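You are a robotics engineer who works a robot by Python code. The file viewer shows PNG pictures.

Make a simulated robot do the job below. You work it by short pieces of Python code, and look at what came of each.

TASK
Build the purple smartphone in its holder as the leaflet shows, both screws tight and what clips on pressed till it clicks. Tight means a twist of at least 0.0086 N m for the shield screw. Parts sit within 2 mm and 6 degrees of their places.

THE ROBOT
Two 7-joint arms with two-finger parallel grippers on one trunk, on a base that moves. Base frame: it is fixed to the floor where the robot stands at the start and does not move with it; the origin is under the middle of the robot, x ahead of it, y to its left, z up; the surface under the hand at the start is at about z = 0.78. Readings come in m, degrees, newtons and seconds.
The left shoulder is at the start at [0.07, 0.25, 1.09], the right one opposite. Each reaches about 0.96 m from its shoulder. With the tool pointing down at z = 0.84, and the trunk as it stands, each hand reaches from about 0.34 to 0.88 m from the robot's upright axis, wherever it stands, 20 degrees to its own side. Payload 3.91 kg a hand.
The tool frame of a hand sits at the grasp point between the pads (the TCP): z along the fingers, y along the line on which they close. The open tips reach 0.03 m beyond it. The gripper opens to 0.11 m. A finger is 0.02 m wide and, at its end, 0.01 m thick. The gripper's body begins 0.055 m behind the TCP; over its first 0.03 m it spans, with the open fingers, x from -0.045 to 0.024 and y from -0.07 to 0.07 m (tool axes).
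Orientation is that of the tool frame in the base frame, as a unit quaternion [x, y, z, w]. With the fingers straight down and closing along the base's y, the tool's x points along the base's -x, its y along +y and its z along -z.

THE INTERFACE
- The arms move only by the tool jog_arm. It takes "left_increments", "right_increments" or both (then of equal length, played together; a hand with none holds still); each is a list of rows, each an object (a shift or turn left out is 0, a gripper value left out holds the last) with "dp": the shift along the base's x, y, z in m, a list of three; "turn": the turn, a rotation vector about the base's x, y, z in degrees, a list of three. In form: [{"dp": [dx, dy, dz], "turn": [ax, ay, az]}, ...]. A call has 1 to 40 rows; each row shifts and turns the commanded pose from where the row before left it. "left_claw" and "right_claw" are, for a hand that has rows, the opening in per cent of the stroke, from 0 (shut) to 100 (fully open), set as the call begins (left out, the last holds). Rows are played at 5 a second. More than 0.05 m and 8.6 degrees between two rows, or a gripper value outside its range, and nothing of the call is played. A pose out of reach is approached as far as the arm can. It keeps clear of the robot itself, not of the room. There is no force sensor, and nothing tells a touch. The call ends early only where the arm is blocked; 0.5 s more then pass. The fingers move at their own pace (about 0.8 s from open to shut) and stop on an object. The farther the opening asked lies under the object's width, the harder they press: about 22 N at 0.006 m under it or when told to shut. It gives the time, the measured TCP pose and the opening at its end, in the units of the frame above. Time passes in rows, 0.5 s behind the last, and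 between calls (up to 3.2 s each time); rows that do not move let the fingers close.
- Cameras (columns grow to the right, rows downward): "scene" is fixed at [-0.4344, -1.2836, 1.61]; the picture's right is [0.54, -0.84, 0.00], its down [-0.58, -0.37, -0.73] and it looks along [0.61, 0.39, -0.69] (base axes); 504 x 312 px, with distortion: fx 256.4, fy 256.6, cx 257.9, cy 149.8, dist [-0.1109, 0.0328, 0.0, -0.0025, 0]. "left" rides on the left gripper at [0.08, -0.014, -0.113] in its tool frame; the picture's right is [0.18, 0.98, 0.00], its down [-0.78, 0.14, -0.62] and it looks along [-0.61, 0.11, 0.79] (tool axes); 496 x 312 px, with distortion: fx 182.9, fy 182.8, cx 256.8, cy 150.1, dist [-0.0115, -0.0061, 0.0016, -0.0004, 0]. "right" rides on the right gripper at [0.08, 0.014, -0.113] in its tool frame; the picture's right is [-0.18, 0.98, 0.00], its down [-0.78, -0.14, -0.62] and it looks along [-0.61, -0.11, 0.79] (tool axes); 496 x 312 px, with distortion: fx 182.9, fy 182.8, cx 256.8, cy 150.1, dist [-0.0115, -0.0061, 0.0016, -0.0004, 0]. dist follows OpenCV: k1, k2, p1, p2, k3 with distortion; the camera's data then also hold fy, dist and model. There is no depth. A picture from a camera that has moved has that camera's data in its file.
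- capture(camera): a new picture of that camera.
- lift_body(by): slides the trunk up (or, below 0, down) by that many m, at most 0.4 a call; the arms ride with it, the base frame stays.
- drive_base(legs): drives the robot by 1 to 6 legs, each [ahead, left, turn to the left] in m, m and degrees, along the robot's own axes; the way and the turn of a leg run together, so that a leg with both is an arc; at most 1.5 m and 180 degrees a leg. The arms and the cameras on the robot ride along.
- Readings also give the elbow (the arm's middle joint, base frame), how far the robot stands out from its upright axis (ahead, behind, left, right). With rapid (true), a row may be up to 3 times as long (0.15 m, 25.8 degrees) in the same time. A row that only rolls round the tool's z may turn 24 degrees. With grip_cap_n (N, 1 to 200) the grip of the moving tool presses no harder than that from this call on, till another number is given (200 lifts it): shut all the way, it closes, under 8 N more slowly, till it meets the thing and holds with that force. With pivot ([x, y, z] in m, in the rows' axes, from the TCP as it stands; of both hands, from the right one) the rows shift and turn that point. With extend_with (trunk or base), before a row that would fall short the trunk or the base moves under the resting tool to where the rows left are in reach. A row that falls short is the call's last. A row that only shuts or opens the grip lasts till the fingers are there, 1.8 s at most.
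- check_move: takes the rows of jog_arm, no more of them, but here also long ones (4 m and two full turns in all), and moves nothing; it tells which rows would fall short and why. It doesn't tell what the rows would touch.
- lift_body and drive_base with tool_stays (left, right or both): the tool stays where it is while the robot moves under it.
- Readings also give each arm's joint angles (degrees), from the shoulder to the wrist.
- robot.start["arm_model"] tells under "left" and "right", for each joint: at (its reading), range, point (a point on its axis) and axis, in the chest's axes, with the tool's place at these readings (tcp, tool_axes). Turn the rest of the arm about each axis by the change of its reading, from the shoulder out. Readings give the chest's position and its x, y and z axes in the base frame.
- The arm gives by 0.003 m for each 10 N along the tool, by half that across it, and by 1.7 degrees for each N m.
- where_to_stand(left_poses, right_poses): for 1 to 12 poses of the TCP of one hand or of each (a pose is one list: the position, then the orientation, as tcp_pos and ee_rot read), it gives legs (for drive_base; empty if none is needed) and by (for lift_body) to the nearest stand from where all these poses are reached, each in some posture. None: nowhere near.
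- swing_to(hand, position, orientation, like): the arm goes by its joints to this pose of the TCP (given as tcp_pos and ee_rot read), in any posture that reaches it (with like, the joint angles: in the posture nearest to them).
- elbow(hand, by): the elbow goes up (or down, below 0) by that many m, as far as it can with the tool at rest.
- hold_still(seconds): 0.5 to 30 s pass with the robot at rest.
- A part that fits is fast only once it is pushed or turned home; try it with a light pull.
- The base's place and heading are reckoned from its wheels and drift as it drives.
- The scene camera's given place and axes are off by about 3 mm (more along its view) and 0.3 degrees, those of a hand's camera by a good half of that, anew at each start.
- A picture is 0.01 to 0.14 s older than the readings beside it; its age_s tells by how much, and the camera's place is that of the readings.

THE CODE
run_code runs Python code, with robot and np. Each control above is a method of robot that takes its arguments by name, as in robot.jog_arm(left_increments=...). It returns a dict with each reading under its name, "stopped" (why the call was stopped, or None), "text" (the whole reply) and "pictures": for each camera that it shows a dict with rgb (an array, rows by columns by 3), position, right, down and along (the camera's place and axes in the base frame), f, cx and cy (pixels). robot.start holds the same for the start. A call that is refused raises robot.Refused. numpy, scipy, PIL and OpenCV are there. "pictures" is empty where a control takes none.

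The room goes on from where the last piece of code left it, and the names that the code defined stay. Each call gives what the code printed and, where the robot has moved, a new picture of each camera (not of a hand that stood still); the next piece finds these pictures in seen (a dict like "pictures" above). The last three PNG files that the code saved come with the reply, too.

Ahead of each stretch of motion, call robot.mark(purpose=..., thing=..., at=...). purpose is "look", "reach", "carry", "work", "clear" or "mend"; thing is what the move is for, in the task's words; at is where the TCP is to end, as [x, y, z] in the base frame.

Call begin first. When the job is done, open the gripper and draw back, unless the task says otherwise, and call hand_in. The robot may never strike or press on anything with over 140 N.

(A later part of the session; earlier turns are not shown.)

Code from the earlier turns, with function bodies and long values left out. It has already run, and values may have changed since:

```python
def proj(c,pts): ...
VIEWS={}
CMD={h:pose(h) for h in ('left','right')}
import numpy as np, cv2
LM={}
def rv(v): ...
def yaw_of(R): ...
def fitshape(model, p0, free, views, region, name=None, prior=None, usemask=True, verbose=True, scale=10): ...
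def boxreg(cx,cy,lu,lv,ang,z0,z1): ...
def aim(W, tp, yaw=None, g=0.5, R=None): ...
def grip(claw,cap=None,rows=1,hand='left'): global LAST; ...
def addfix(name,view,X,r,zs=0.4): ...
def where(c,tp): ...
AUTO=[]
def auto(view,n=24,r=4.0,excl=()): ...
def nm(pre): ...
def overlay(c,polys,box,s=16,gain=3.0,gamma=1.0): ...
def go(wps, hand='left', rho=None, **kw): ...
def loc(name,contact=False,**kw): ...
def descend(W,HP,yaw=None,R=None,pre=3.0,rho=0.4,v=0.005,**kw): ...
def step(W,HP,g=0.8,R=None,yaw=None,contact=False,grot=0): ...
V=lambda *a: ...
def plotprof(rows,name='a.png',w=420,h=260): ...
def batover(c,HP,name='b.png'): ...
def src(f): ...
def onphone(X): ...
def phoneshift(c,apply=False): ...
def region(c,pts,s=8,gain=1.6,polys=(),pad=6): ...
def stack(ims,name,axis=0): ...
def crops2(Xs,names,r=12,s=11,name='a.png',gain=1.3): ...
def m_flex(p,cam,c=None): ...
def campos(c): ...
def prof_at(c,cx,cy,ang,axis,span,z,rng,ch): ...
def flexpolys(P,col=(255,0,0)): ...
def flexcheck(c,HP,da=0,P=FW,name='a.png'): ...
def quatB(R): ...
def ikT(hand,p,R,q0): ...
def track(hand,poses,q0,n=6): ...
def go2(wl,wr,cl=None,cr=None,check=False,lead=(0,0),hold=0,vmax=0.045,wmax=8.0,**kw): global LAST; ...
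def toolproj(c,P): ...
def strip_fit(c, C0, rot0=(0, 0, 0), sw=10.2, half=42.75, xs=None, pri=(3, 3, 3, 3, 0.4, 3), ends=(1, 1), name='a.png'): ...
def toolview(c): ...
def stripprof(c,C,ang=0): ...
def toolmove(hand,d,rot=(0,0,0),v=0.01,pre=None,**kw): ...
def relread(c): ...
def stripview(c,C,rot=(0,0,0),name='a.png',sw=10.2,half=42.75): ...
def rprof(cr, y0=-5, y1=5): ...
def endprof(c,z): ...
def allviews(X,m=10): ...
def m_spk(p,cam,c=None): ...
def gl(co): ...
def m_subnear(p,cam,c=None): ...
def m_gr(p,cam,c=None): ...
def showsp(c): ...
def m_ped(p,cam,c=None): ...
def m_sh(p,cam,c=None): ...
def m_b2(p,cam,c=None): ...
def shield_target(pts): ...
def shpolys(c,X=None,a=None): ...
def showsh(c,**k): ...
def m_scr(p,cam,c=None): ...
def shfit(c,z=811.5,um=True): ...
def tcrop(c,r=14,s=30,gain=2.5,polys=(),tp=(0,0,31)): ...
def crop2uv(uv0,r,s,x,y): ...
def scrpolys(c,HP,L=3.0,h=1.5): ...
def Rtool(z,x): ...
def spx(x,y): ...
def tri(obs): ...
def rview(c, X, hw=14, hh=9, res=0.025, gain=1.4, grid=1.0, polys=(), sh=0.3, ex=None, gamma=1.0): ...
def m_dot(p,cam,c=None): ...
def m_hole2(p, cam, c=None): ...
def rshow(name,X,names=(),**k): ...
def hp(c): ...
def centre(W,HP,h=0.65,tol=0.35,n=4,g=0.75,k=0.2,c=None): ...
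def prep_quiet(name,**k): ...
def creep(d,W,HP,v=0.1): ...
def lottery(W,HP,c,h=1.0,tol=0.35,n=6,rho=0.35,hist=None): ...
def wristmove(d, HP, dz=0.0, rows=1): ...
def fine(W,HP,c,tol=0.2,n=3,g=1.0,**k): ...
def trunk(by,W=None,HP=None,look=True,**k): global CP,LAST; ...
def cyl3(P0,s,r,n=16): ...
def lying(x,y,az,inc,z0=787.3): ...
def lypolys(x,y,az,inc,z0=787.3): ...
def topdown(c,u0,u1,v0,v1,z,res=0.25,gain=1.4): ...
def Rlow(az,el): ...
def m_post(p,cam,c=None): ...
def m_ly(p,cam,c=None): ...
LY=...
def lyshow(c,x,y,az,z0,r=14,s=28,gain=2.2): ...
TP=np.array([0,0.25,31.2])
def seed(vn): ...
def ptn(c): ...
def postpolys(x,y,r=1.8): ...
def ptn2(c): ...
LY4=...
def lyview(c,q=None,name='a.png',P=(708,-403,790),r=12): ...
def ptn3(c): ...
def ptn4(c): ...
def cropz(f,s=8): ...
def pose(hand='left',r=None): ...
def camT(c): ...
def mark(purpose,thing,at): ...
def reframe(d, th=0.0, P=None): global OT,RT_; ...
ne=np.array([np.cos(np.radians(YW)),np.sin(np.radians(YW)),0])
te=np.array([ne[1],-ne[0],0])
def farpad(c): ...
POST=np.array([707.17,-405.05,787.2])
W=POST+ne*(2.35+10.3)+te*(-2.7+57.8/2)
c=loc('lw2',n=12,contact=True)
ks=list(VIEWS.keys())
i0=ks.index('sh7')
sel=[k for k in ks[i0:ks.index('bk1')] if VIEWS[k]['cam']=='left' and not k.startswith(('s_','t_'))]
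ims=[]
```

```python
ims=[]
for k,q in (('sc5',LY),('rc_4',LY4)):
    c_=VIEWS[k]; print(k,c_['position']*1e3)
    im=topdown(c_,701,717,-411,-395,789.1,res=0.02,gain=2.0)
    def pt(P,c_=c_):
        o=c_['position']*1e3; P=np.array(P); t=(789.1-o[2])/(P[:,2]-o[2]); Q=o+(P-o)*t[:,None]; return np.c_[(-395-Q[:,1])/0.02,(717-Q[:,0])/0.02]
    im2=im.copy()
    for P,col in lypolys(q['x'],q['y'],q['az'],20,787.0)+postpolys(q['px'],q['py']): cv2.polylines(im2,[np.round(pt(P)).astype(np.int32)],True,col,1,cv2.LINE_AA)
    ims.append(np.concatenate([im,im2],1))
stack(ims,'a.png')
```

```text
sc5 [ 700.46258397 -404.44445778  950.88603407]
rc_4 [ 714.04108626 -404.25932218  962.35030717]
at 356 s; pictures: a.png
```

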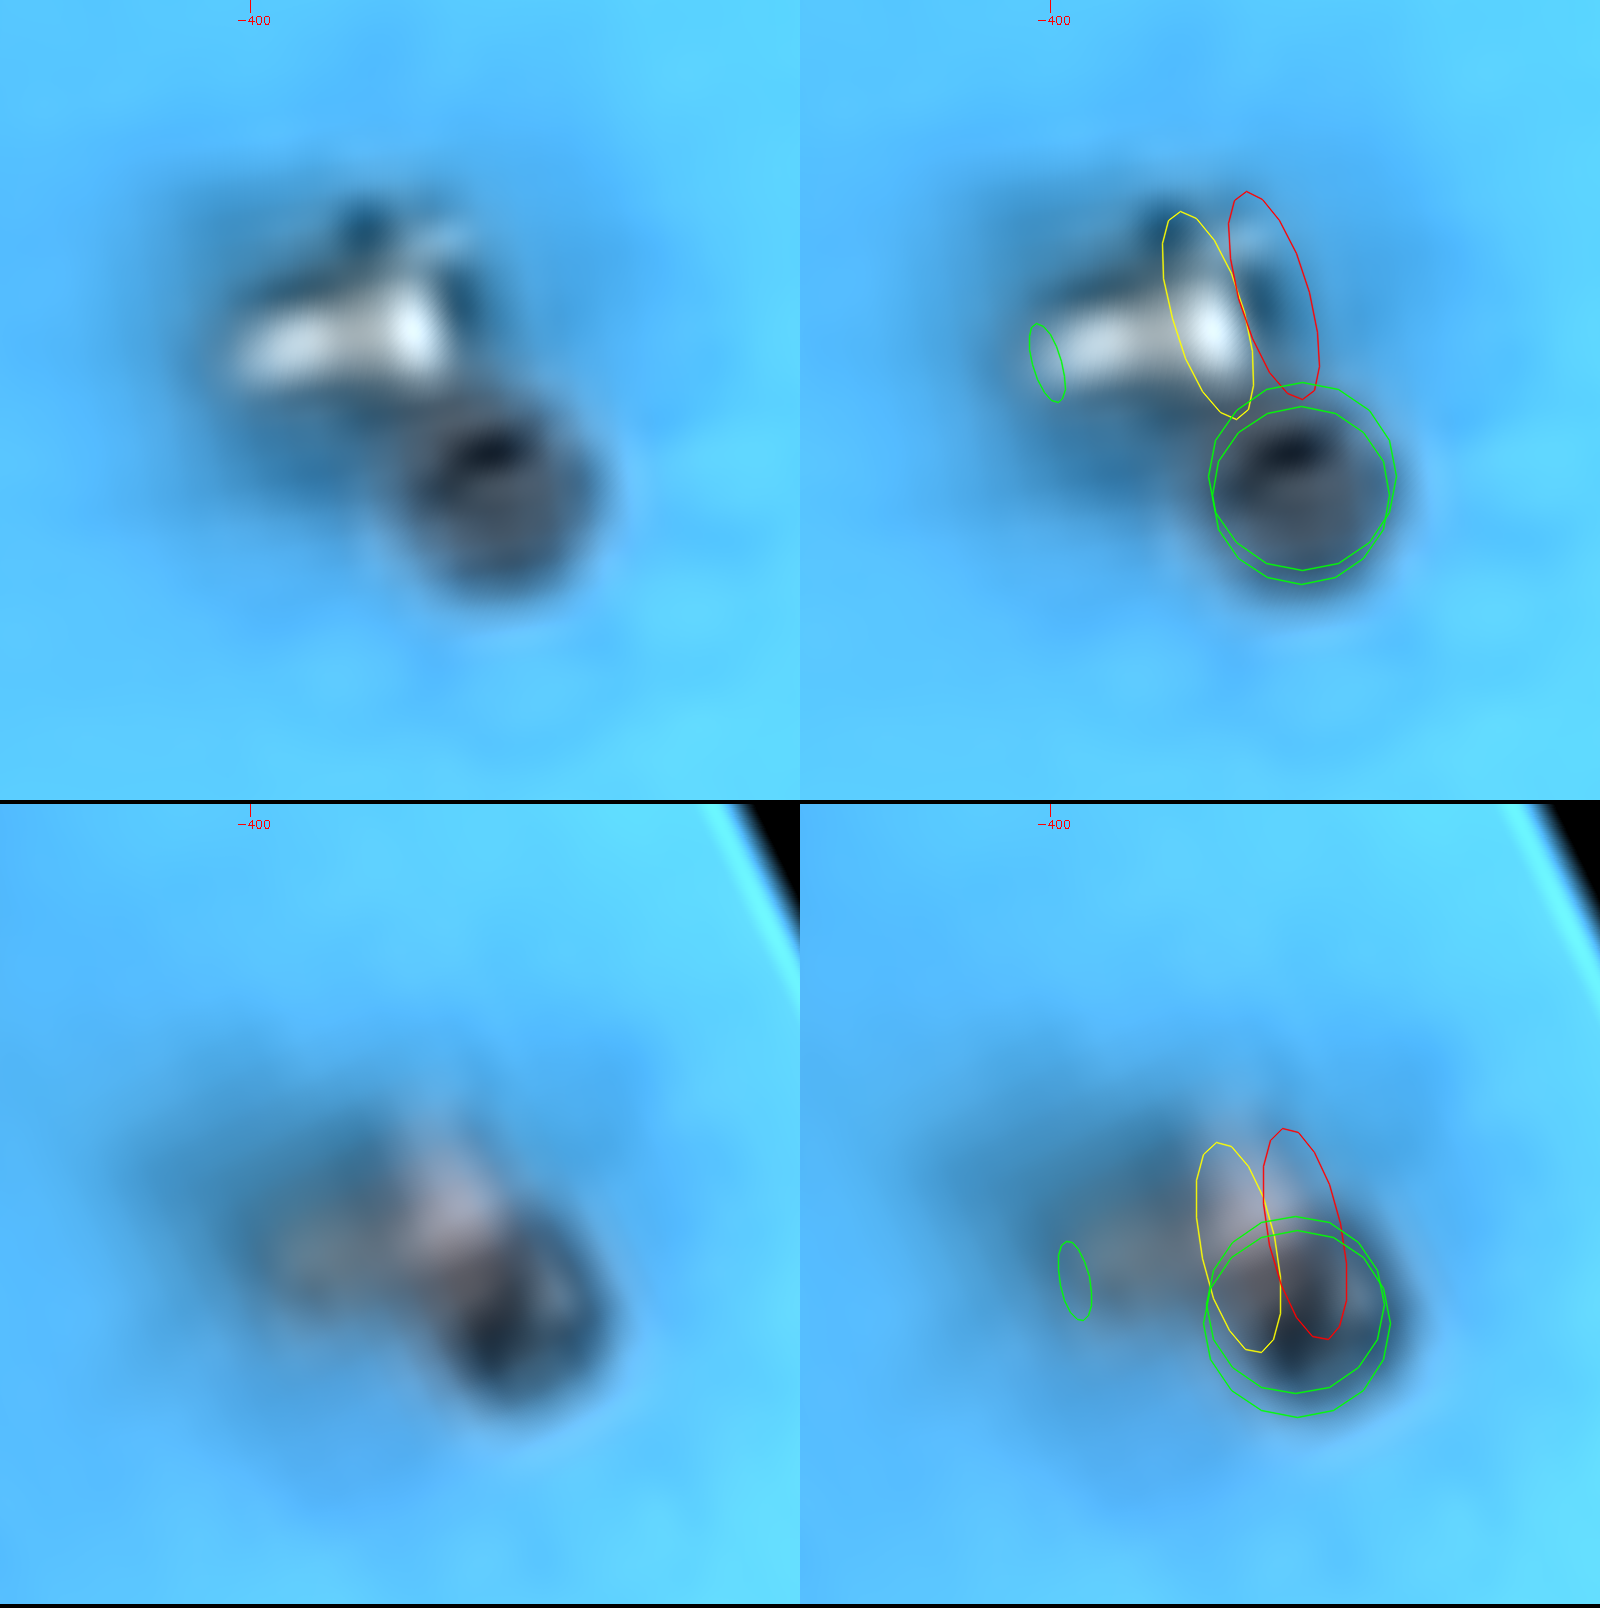

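```python
def strip(k,X,az,hw=7,hh=7,res=0.035,gain=2.2):
    # picture dropped on the upright plane through X along az
    return rview(VIEWS[k],X,hw=hw,hh=hh,res=res,gain=gain,ex=[np.cos(np.radians(az)),np.sin(np.radians(az)),0])
def cmp(views,q,inc,name='a.png',r=7,s=24):
    rows=[]
    for k in views:
        c_=VIEWS[k]; qq=fitshape(m_post,dict(x=707.1,y=-405.1,r=1.8,z=795.9),['x','y'],[k],boxreg(706.3,-405.6,4,4,0,787,796),verbose=False) if 0 else dict(x=707.08,y=-405.08)
        uv=proj(c_,np.array([708.3,-403,790])*1e-3).round().astype(int); box=(uv[0]-r,uv[1]-r,uv[0]+r,uv[1]+r)
        B,s_=lying(q['x'],q['y'],q['az'],inc,787.0); B[2]+=q.get('dz',0)
        pol=[(cyl3(B,s_,2.1),(255,255,0)),(cyl3(B-1.1*s_,s_,2.1),(255,0,0)),(cyl3(B+3.6*s_,s_,0.82),(0,255,0))]+postpolys(qq['x'],qq['y'])
        a=overlay(c_,pol,box,s=s,gain=2.2,gamma=0.9).copy(); b=overlay(c_,[],box,s=s,gain=2.2,gamma=0.9).copy(); cv2.putText(b,k,(4,16),0,0.5,(255,255,0),1)
        rows.append(np.concatenate([a,b],0))
    stack(rows,name,axis=1)
ks=list(VIEWS); print(ks[-22:])
cmp(['rc_4','nd1b','nd4','pe1',ks[ks.index('lv1')+1]],dict(x=708.9,y=-403.55,az=104),5,'a.png')
cmp(['rc_4','nd1b','nd4','pe1',ks[ks.index('lv1')+1]],dict(x=708.9,y=-403.55,az=104),20,'b.png')
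```

```text
['s_125', 'R38', 'pe2', 'pe3', 'R39', 'lv1', 'd_126', 's_127', 'R40', 's_128', 'lv2', 'R41', 'lv3', 'R42', 'S11', 'lv4', 'lv5', 'lw1', 'd_129', 's_130', 'lw2', 'R43']
at 356 s; pictures: a.png, b.png
```

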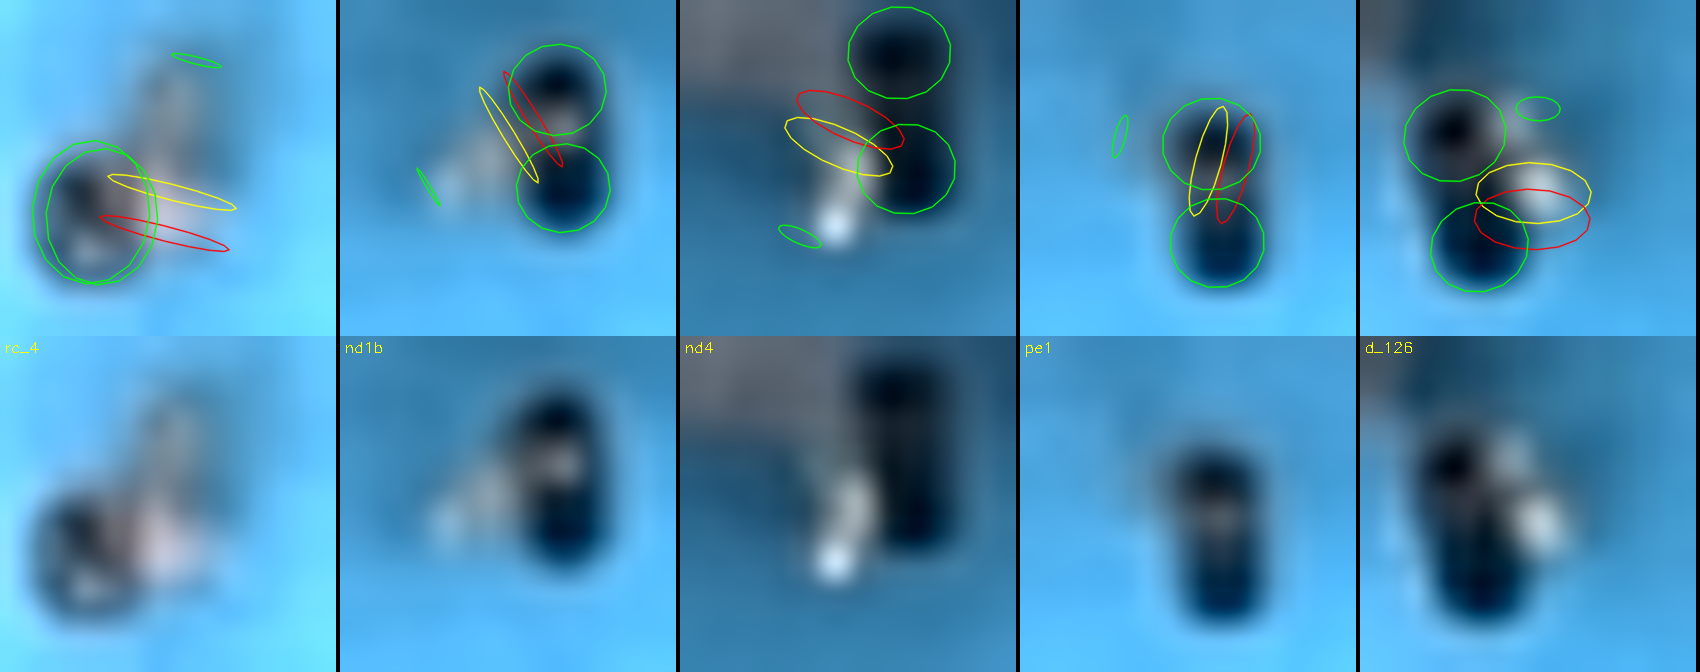

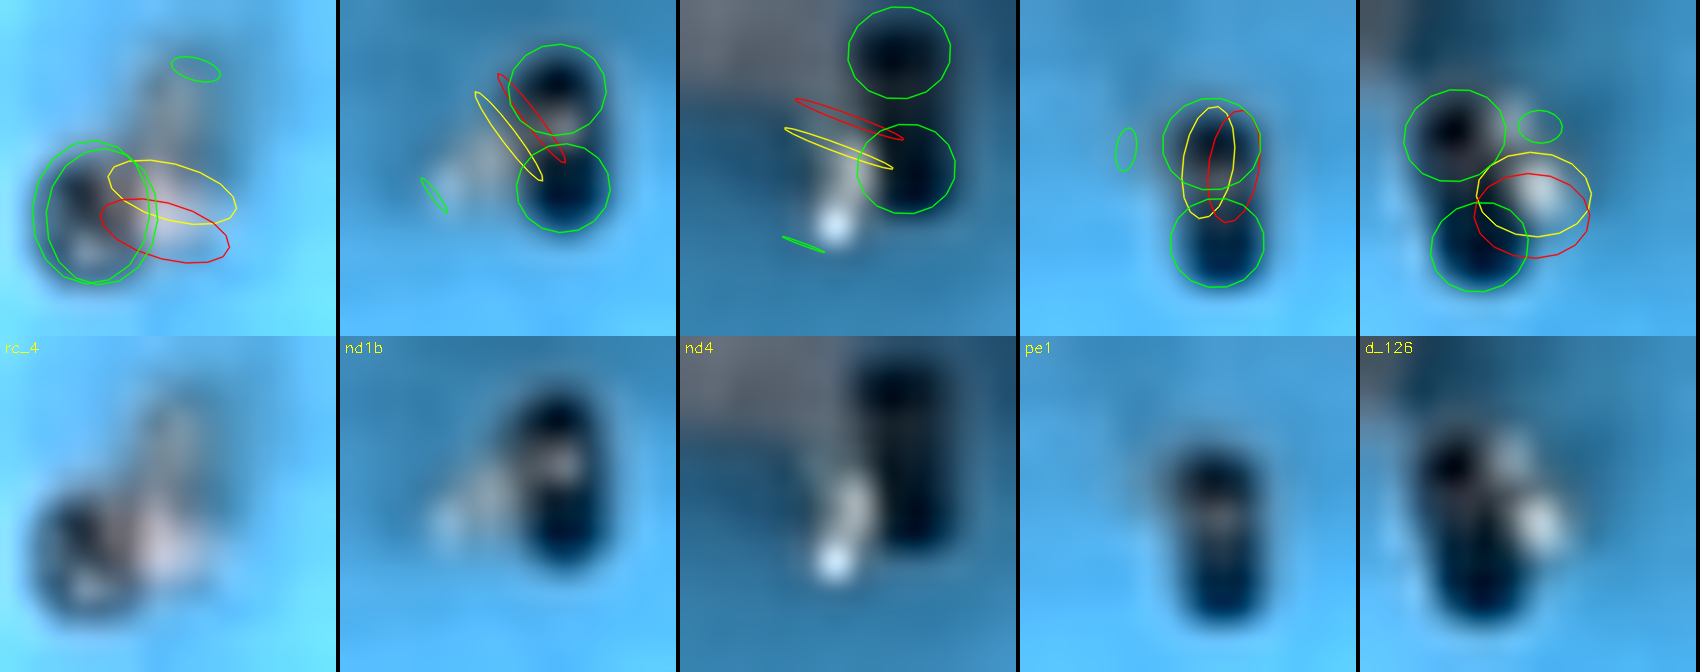

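```python
YW=17
ne=np.array([np.cos(np.radians(YW)),np.sin(np.radians(YW)),0]); te=np.array([-ne[1],ne[0],0])
POST=np.array([707.05,-405.1,787.2])
p0,R0=CMD['left']
W=POST+ne*(4.4+10.3)+te*0.4; W[2]=797.5
p1,R1=aim(W,TP,yaw=YW)
mark('mend','dropped screw: pinch its head and pull it out of the post',p1)
go([(p0+[0,0,0.0005],None),(p0+[0,0,0.027],None,0.012)],claw=51,quiet=True)
pm=np.r_[p1[:2],p0[2]+0.026]
go([(pm,R1,0.02),(p1,R1,0.008)],claw=5.5,quiet=True)
c=loc('ph1',n=16); ptn3(c); lyview(c,dict(x=708.35,y=-403.6,az=106),r=14)
q=fitshape(m_post,dict(x=707,y=-405,r=1.8,z=795.9),['x','y'],['ph1'],boxreg(706.5,-405.3,5,5,0,787,794))
cr=rshow('R44',[708,-404,790],names=['R37'])
```

```text
pose [ 720.55 -400.84  828.06] sd [0.13 0.16 0.28] n 7 rms px 0.67 d_read [ 1.31 -0.17 -1.08 -0.04  0.   -0.12] bad [('scrD', [0.2, -0.8]), ('ped2', [0.6, -1.2]), ('Aphone1', [-0.7, 0.6]), ('Afped1', [0.4, -1.4]), ('Adeco1', [-0.8, 0.3])]
  act-cmd [-0.51 -0.18 -0.64] deg [-0.05  0.09 -0.  ] yaw 17.00 tool z [-0.0016 -0.0009 -1.    ] TIP [ 720.51 -400.87  798.06]
  off-mean [ 0.41 -0.72 -0.28]
toe edge n 3.81  pads t -2.89 3.61  tips z 796.86 gap 0.0065 yaw 17.0
x=707.51(0.07) y=-405.37(0.06) rms 2.8
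at 360 s; pictures: scene, left, a.png, b.png
```

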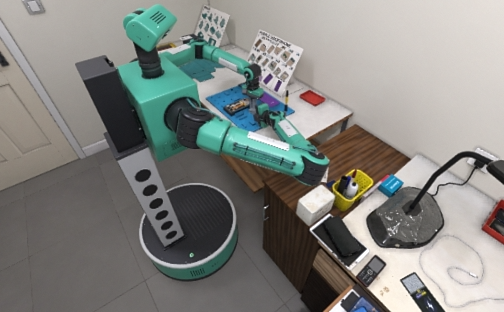

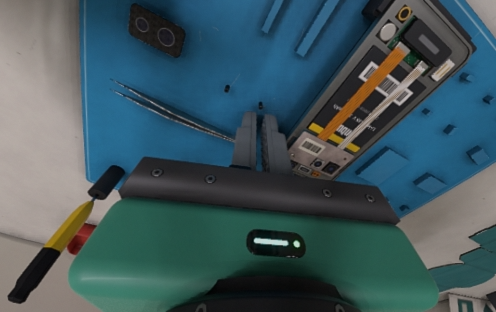

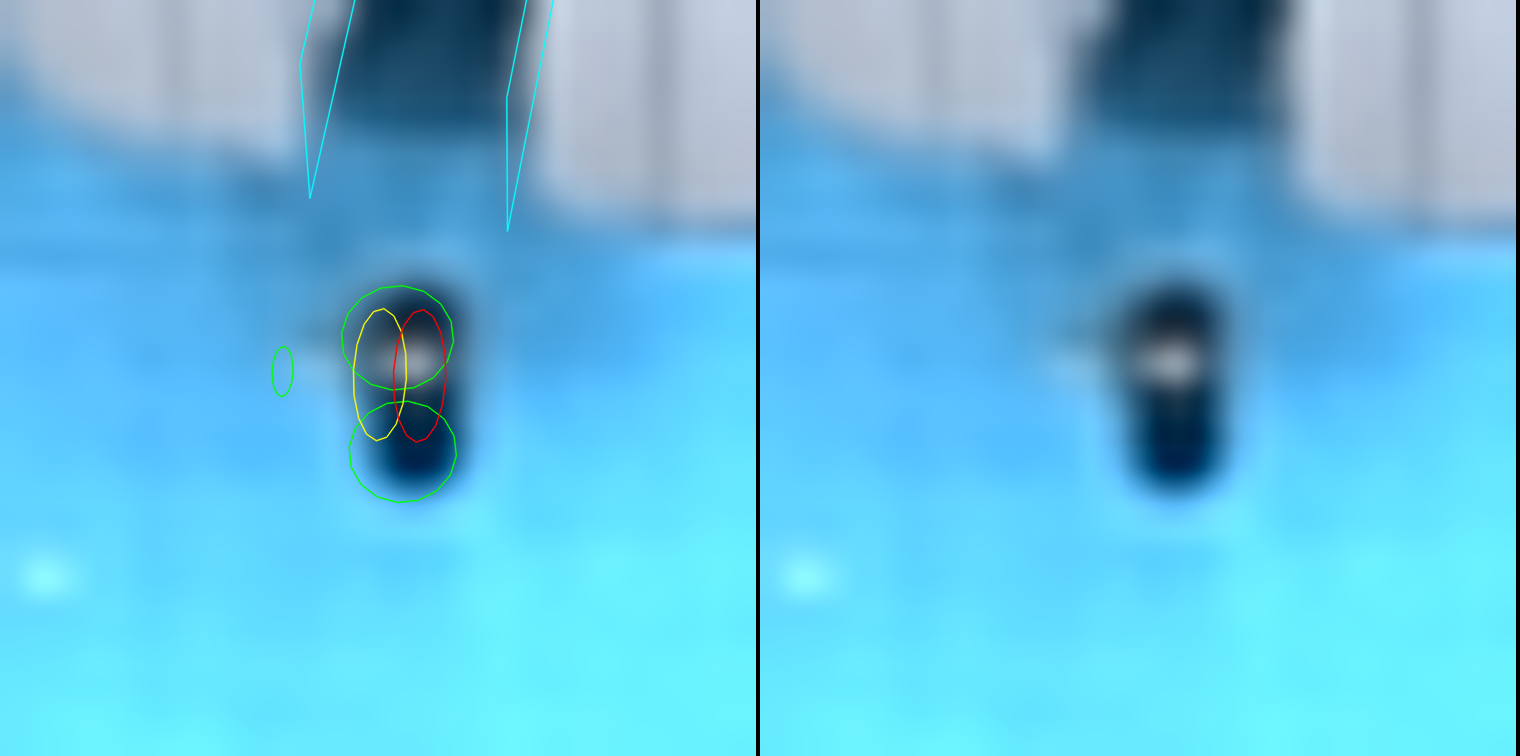

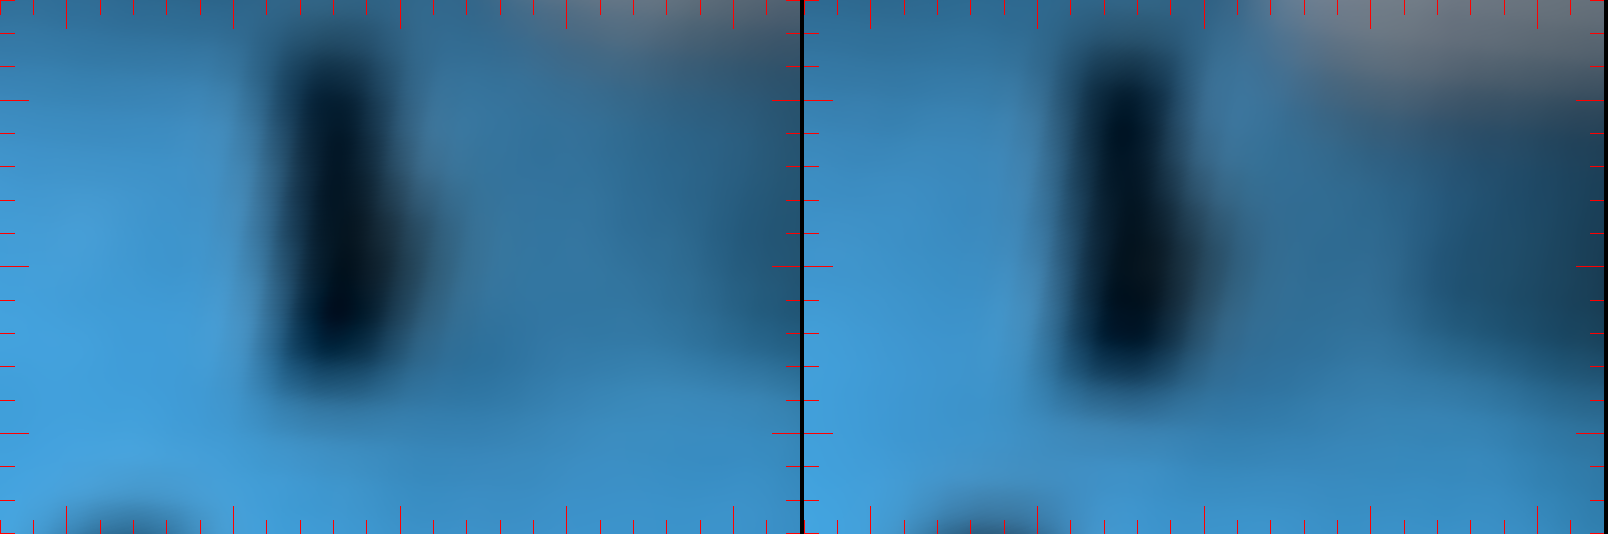

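```python
auto('ph1',excl=('batt','flex','spk','shped','shield'))
addfix('Apost2','ph1',[706.7,-437.4,792],3.5,zs=1.0); LM['Apost2']['sig']=0.1; AUTO.append('Apost2'); VIEWS['ph1']['obs'].pop('Apost2',None)
POST=np.array([707.5,-405.37,787.2])
W=POST+ne*(3.5+10.3)+te*0.35; W[2]=787.8
c=descend(W,TP,yaw=YW,rho=0.3,pre=4)
q=fitshape(m_post,dict(x=707.4,y=-405.3,r=1.8,z=795.9),['x','y'],[list(VIEWS)[-1]],boxreg(706.8,-405.6,5,5,0,787,794))
POST=np.array([q['x'],q['y'],787.2]); ptn3(c)
cr=rshow('R45',[708,-404,790],names=['R44'])
```

```text
auto {'phone': 10, 'fped': 2, 'deco': 4}
pose [ 721.44 -402.16  819.22] sd [0.06 0.09 0.14] n 19 rms px 0.24 d_read [ 2.55 -0.77 -0.74 -0.03  0.01 -0.08] bad [('ped2', [0.7, -1.0])]
  act-cmd [ 0.75 -0.93  0.22] deg [-0.01  0.03 -0.  ] yaw 17.00 tool z [-0.0013 -0.0006 -1.    ] TIP [ 721.41 -402.18  789.22]
  off-mean [ 0.87 -1.08  0.17]
   -> point [ 721.33 -401.94  788.02] err [ 0.74 -0.94  0.22] in tool [-0.43 -1.11 -0.22] gap 0.0065
x=707.40(0.08) y=-405.56(0.09) rms 3.8
toe edge n 4.08  pads t -3.86 2.64  tips z 788.02 gap 0.0065 yaw 17.0
at 361 s; pictures: scene, left, b.png
```

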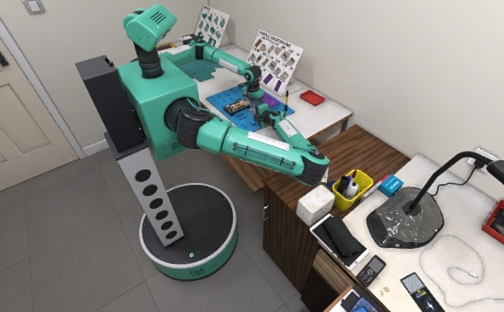

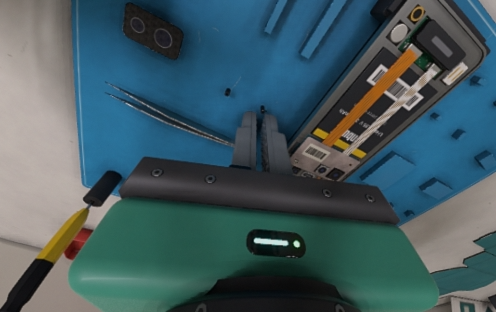

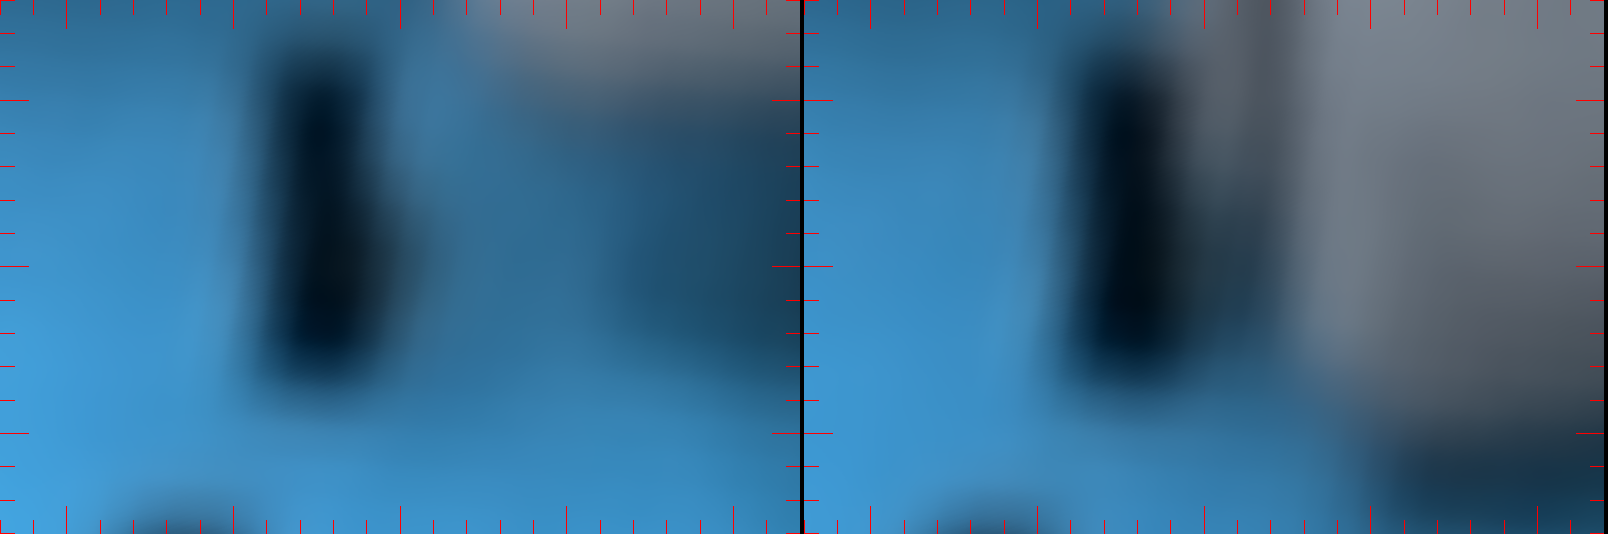

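```python
W=POST+ne*(2.15+10.3)+te*0.35; W[2]=787.1
c=step(W,TP,g=0.95,contact=True); ptn3(c)
```

```text
pose [ 719.6  -402.32  817.48] sd [0.06 0.09 0.14] n 19 rms px 0.25 d_read [ 2.34 -0.94 -1.33 -0.05  0.   -0.1 ] bad [('scrB', [-0.1, -0.7]), ('ped2', [0.7, -1.0])]
  act-cmd [ 0.18 -0.5  -0.82] deg [ 0.02 -0.07  0.05] yaw 17.04 tool z [-0.     -0.0003 -1.    ] TIP [ 719.6  -402.33  787.48]
  off-mean [ 1.05 -1.35 -0.65]
   -> point [ 719.53 -402.09  786.28] err [ 0.33 -0.51 -0.82] gap 0.0065
toe edge n 2.31  pads t -3.48 3.02  tips z 786.28 gap 0.0065 yaw 17.0
at 362 s; pictures: scene
```

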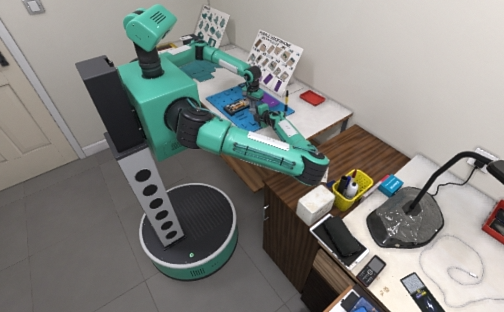

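```python
wristmove(-ne[:2]*0.15+te[:2]*0.5,TP,dz=0.3)
c=prep_quiet(nm('s'),contact=True); ptn3(c); print(c['off'])
```

```text
toe edge n 3.01  pads t -2.84 3.66  tips z 786.71 gap 0.0065 yaw 17.0
[ 1.79173755 -0.90176465 -0.52297584]
at 364 s; pictures: scene
```

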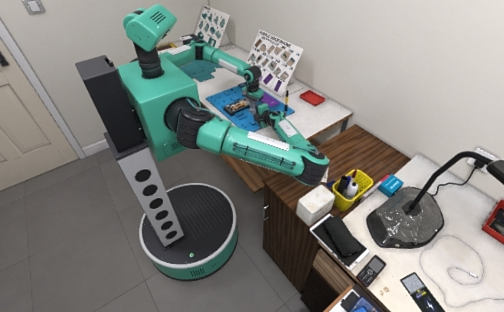

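```python
wristmove(-ne[:2]*0.9,TP,dz=0.0)
c=prep_quiet(nm('s'),contact=True); ptn3(c); print(c['off'],c['R'][:,2])
```

```text
toe edge n 2.28  pads t -2.58 3.92  tips z 786.79 gap 0.0065 yaw 17.0
[ 1.74920315 -0.6449559  -0.44429101] [-0.0000429  -0.00029764 -0.99999995]
at 365 s; pictures: scene
```

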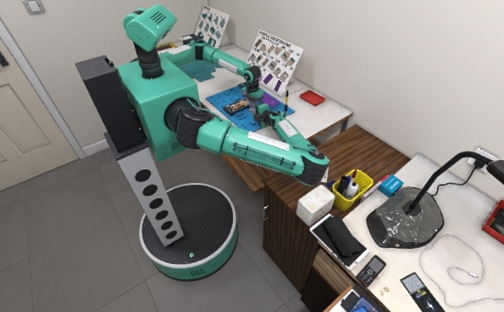

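```python
grip(0,200)
c=loc('ph2',n=12,contact=True); ptn3(c); lyview(c,dict(x=708.75,y=-404.0,az=106),r=14)
cr=rshow('R46',[708,-404,790],names=['R45'])
```

```text
t=365.3 gap 0.0009 None
pose [ 719.41 -401.69  818.  ] sd [0.06 0.09 0.14] n 20 rms px 0.30 d_read [ 1.43 -0.76 -1.14 -0.04  0.02 -0.12] bad [('scrD', [-0.1, -1.2]), ('ped2', [0.7, -1.1])]
  act-cmd [ 0.1  -0.21  0.01] deg [ 0.03 -0.02  0.04] yaw 17.07 tool z [ 0.0002  0.0002 -1.    ] TIP [ 719.42 -401.68  788.  ]
  off-mean [ 1.85 -0.86 -0.43]
toe edge n 2.33  pads t -0.00 0.90  tips z 786.80 gap 0.0009 yaw 17.1
at 365 s; pictures: scene, left, a.png, b.png
```

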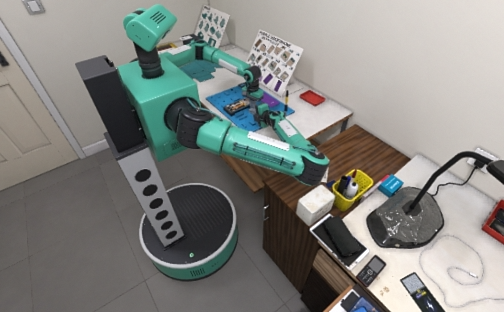

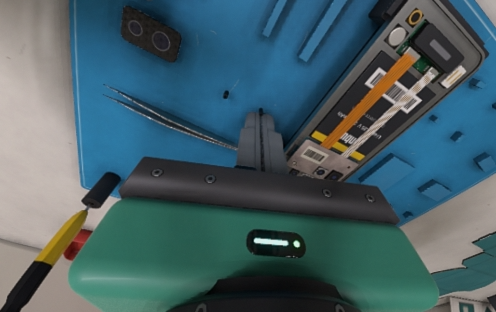

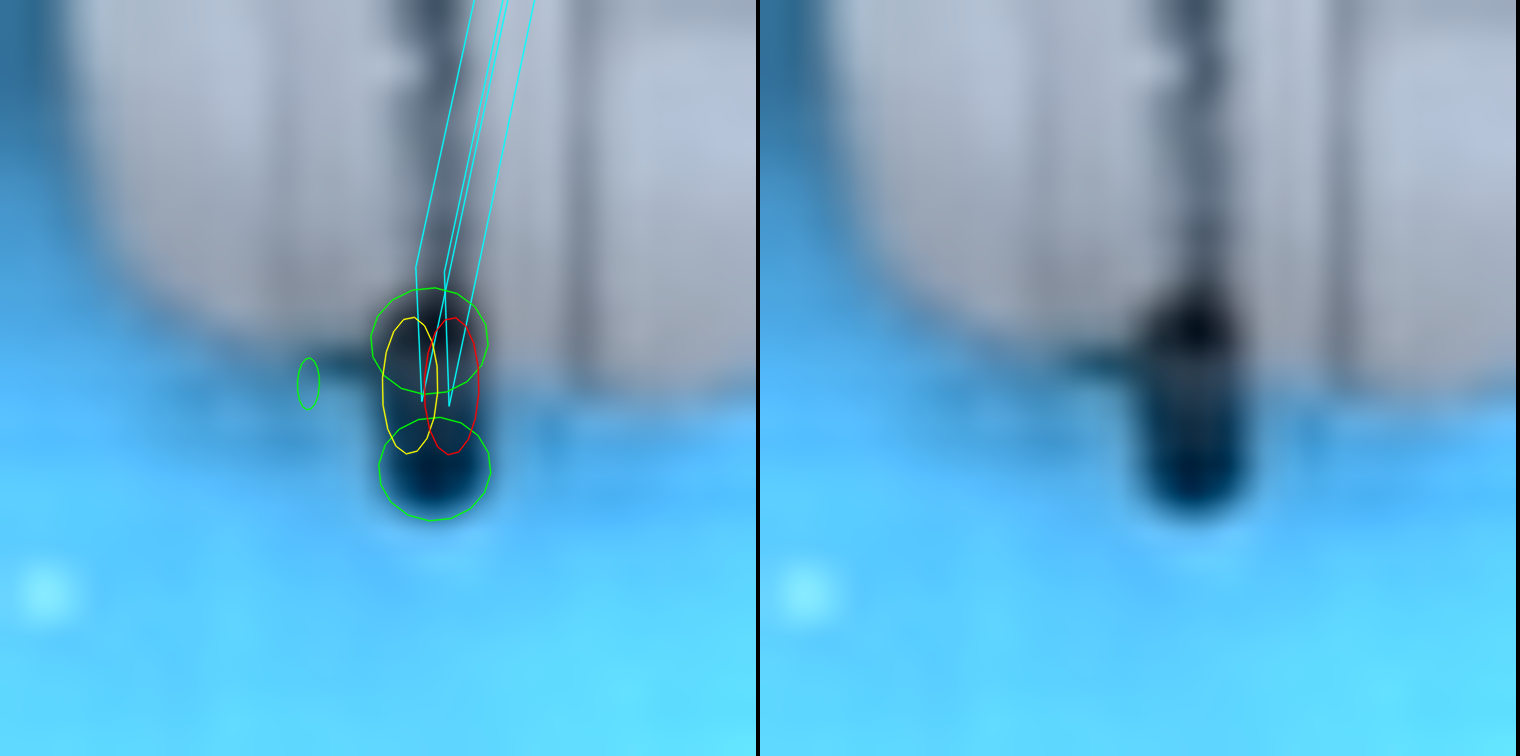

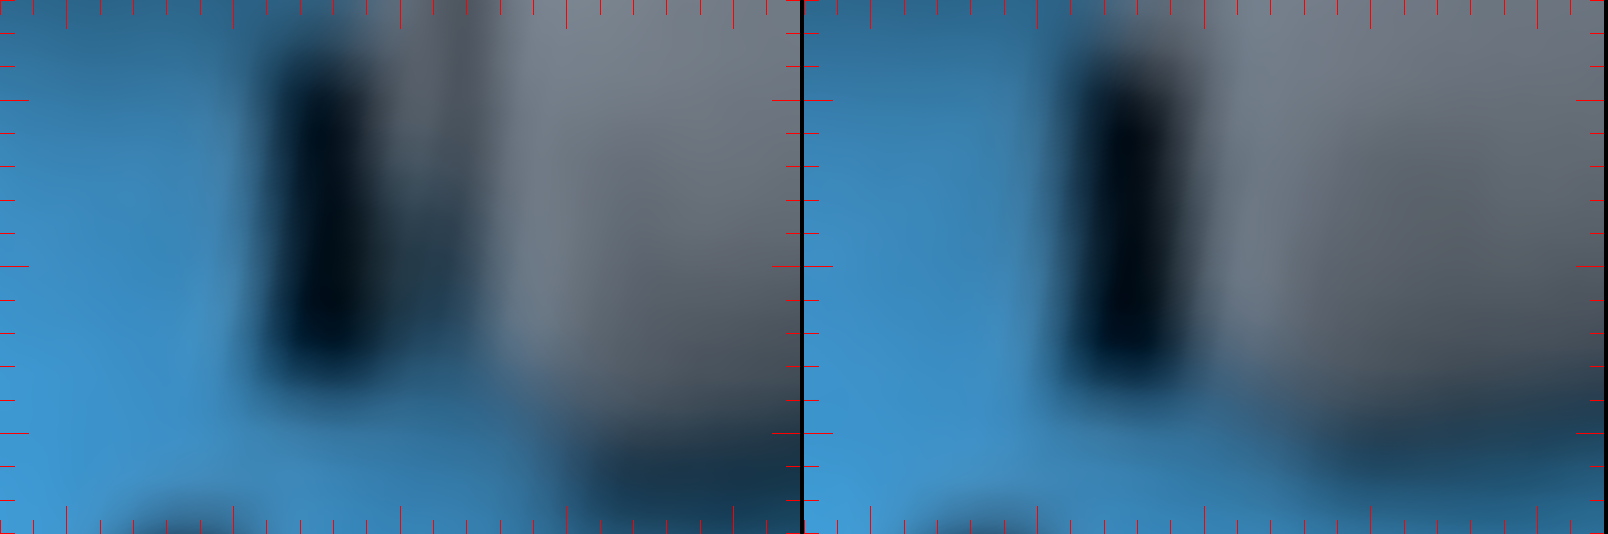

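```python
p0,R0=CMD['left']
p1=p0+ne*7.5e-3+[0,0,0.6e-3]
mark('mend','dropped screw: pull it out of the post',p1)
go([(p1,None,0.004)],quiet=True)
c=loc('ph3',n=12,contact=True,search=0.008); ptn3(c); lyview(c,dict(x=708.75,y=-404.0,az=106),r=14)
cr=rshow('R47',[710,-404,790],names=['R46'])
```

```text
pose [ 720.01 -401.64  817.77] sd [0.06 0.09 0.14] n 19 rms px 0.24 d_read [-0.59 -1.23 -0.87 -0.03  0.03 -0.28] bad [('ped2', [0.5, -1.0])]
  act-cmd [-6.57 -2.15 -0.83] deg [-0.11  0.75 -0.46] yaw 16.61 tool z [-0.0128 -0.0016 -0.9999] TIP [ 719.63 -401.69  787.77]
  off-mean [-4.72 -3.   -1.26]
toe edge n 2.51  pads t -0.07 0.83  tips z 786.57 gap 0.0009 yaw 16.6
at 366 s; pictures: scene, a.png, b.png
```

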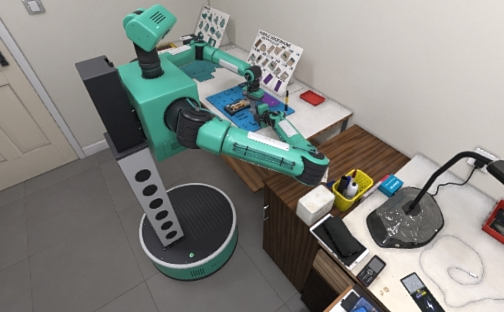

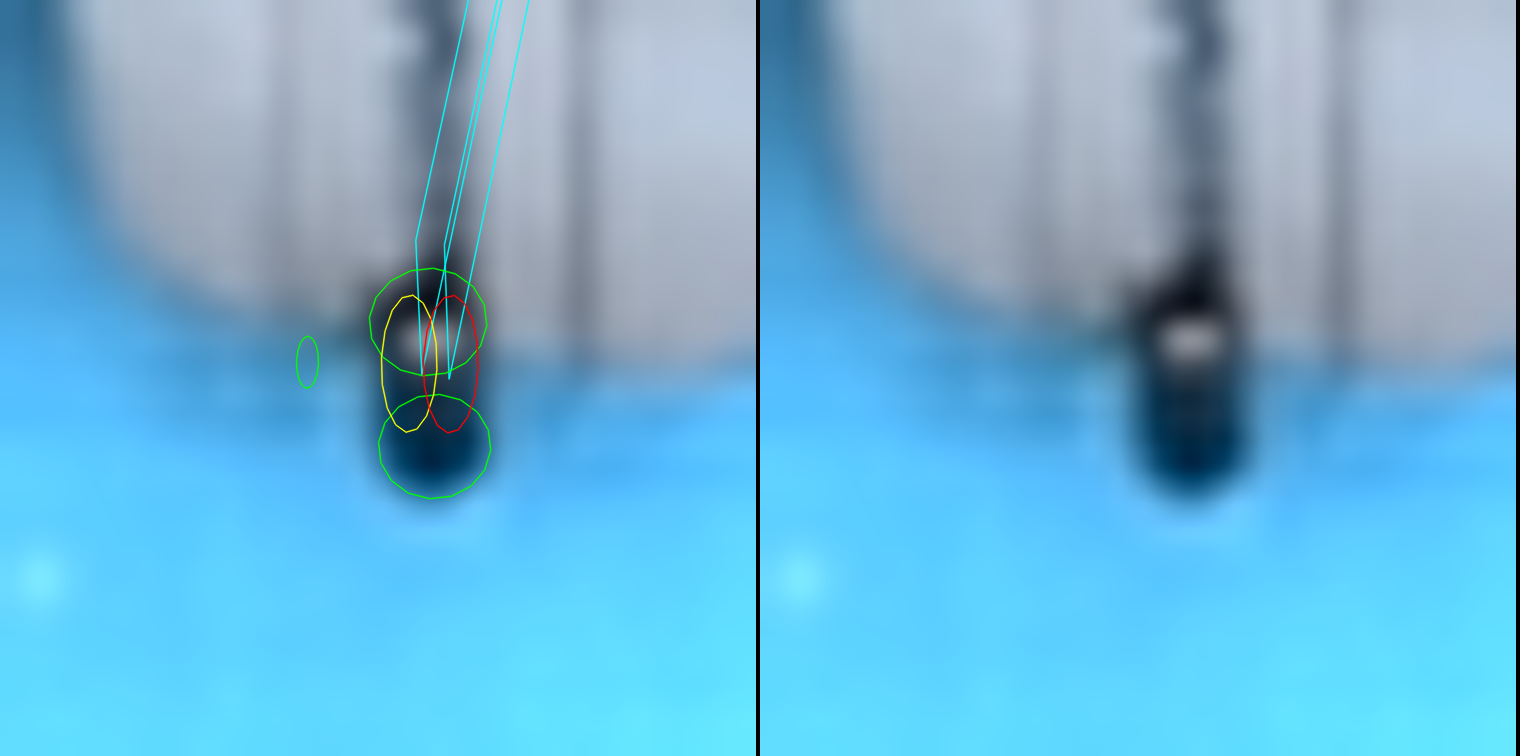

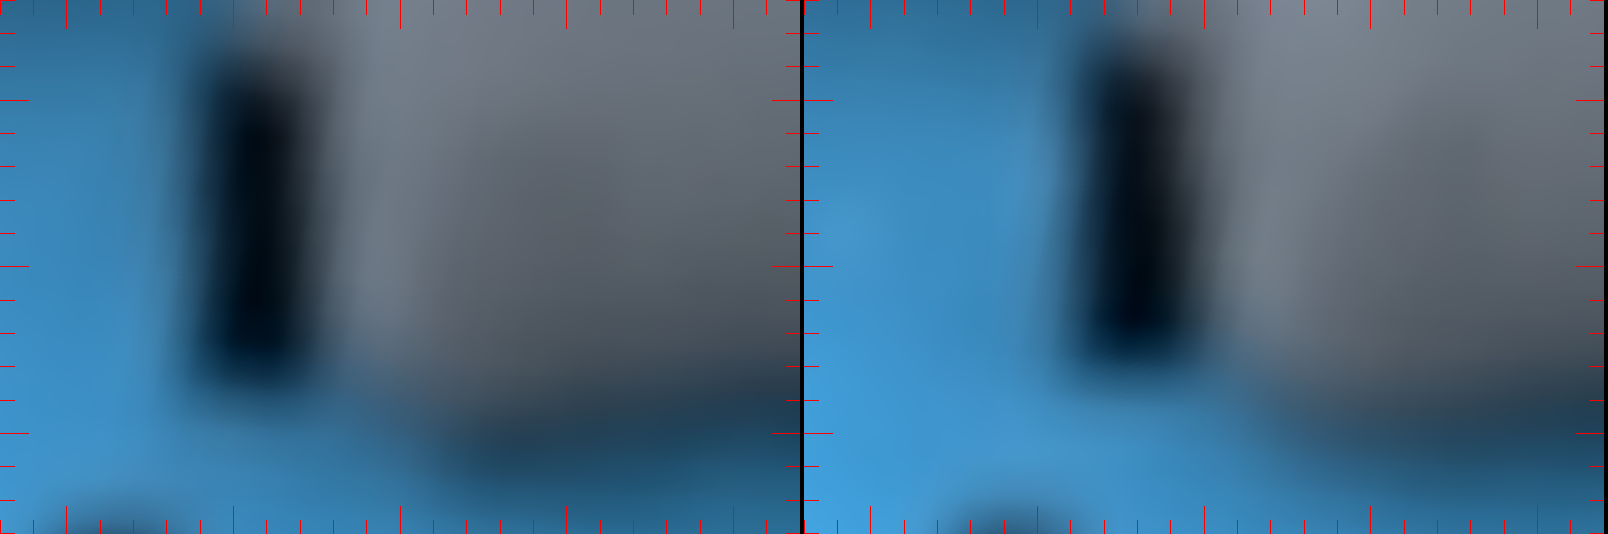

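```python
reframe([2.0,0.5],0.2)
def rock(dth,n=3,dz=0.0):
    p0,R0=CMD['left']; H=p0+R0@np.array([-10.3,0.25,31.2])*1e-3
    wps=[]
    for k in range(1,n+1):
        Q=rv(te*dth*k/n); wps.append((H+Q@(p0-H)+[0,0,dz*1e-3*k/n],Q@R0))
    go(wps,quiet=True)
mark('mend','dropped screw: prise it out of the post',CMD['left'][0])
rock(8,4)
c=loc('ph4',n=12,contact=True,search=0.005); ptn3(c)
print('toe',(where(c,[10.3,0.25,31.2])-POST).round(2),'heel',where(c,[-10.3,0.25,31.2]).round(2))
lyview(c,dict(x=708.75,y=-404.0,az=106),r=14)
cr=rshow('R48',[710,-404,790],names=['R47'])
```

```text
pose [ 725.73 -399.45  820.21] sd [0.07 0.1  0.15] n 17 rms px 0.30 d_read [ 0.46 -0.86 -1.42 -0.03 -0.01 -0.46] bad [('ped2', [0.7, -1.1])]
  act-cmd [3.46 1.38 1.37] deg [ 0.2  -0.85 -0.1 ] yaw 16.29 tool z [-0.1312 -0.0385 -0.9906] TIP [ 721.8  -400.61  790.5 ]
  off-mean [-1.26 -1.6   0.11]
toe edge n 4.76  pads t 0.78 0.78  tips z 789.31 gap 0.0 yaw 16.3
toe [4.38 2.29 3.52] heel [ 731.36 -397.55  787.9 ]
at 368 s; pictures: scene, left, a.png, b.png
```

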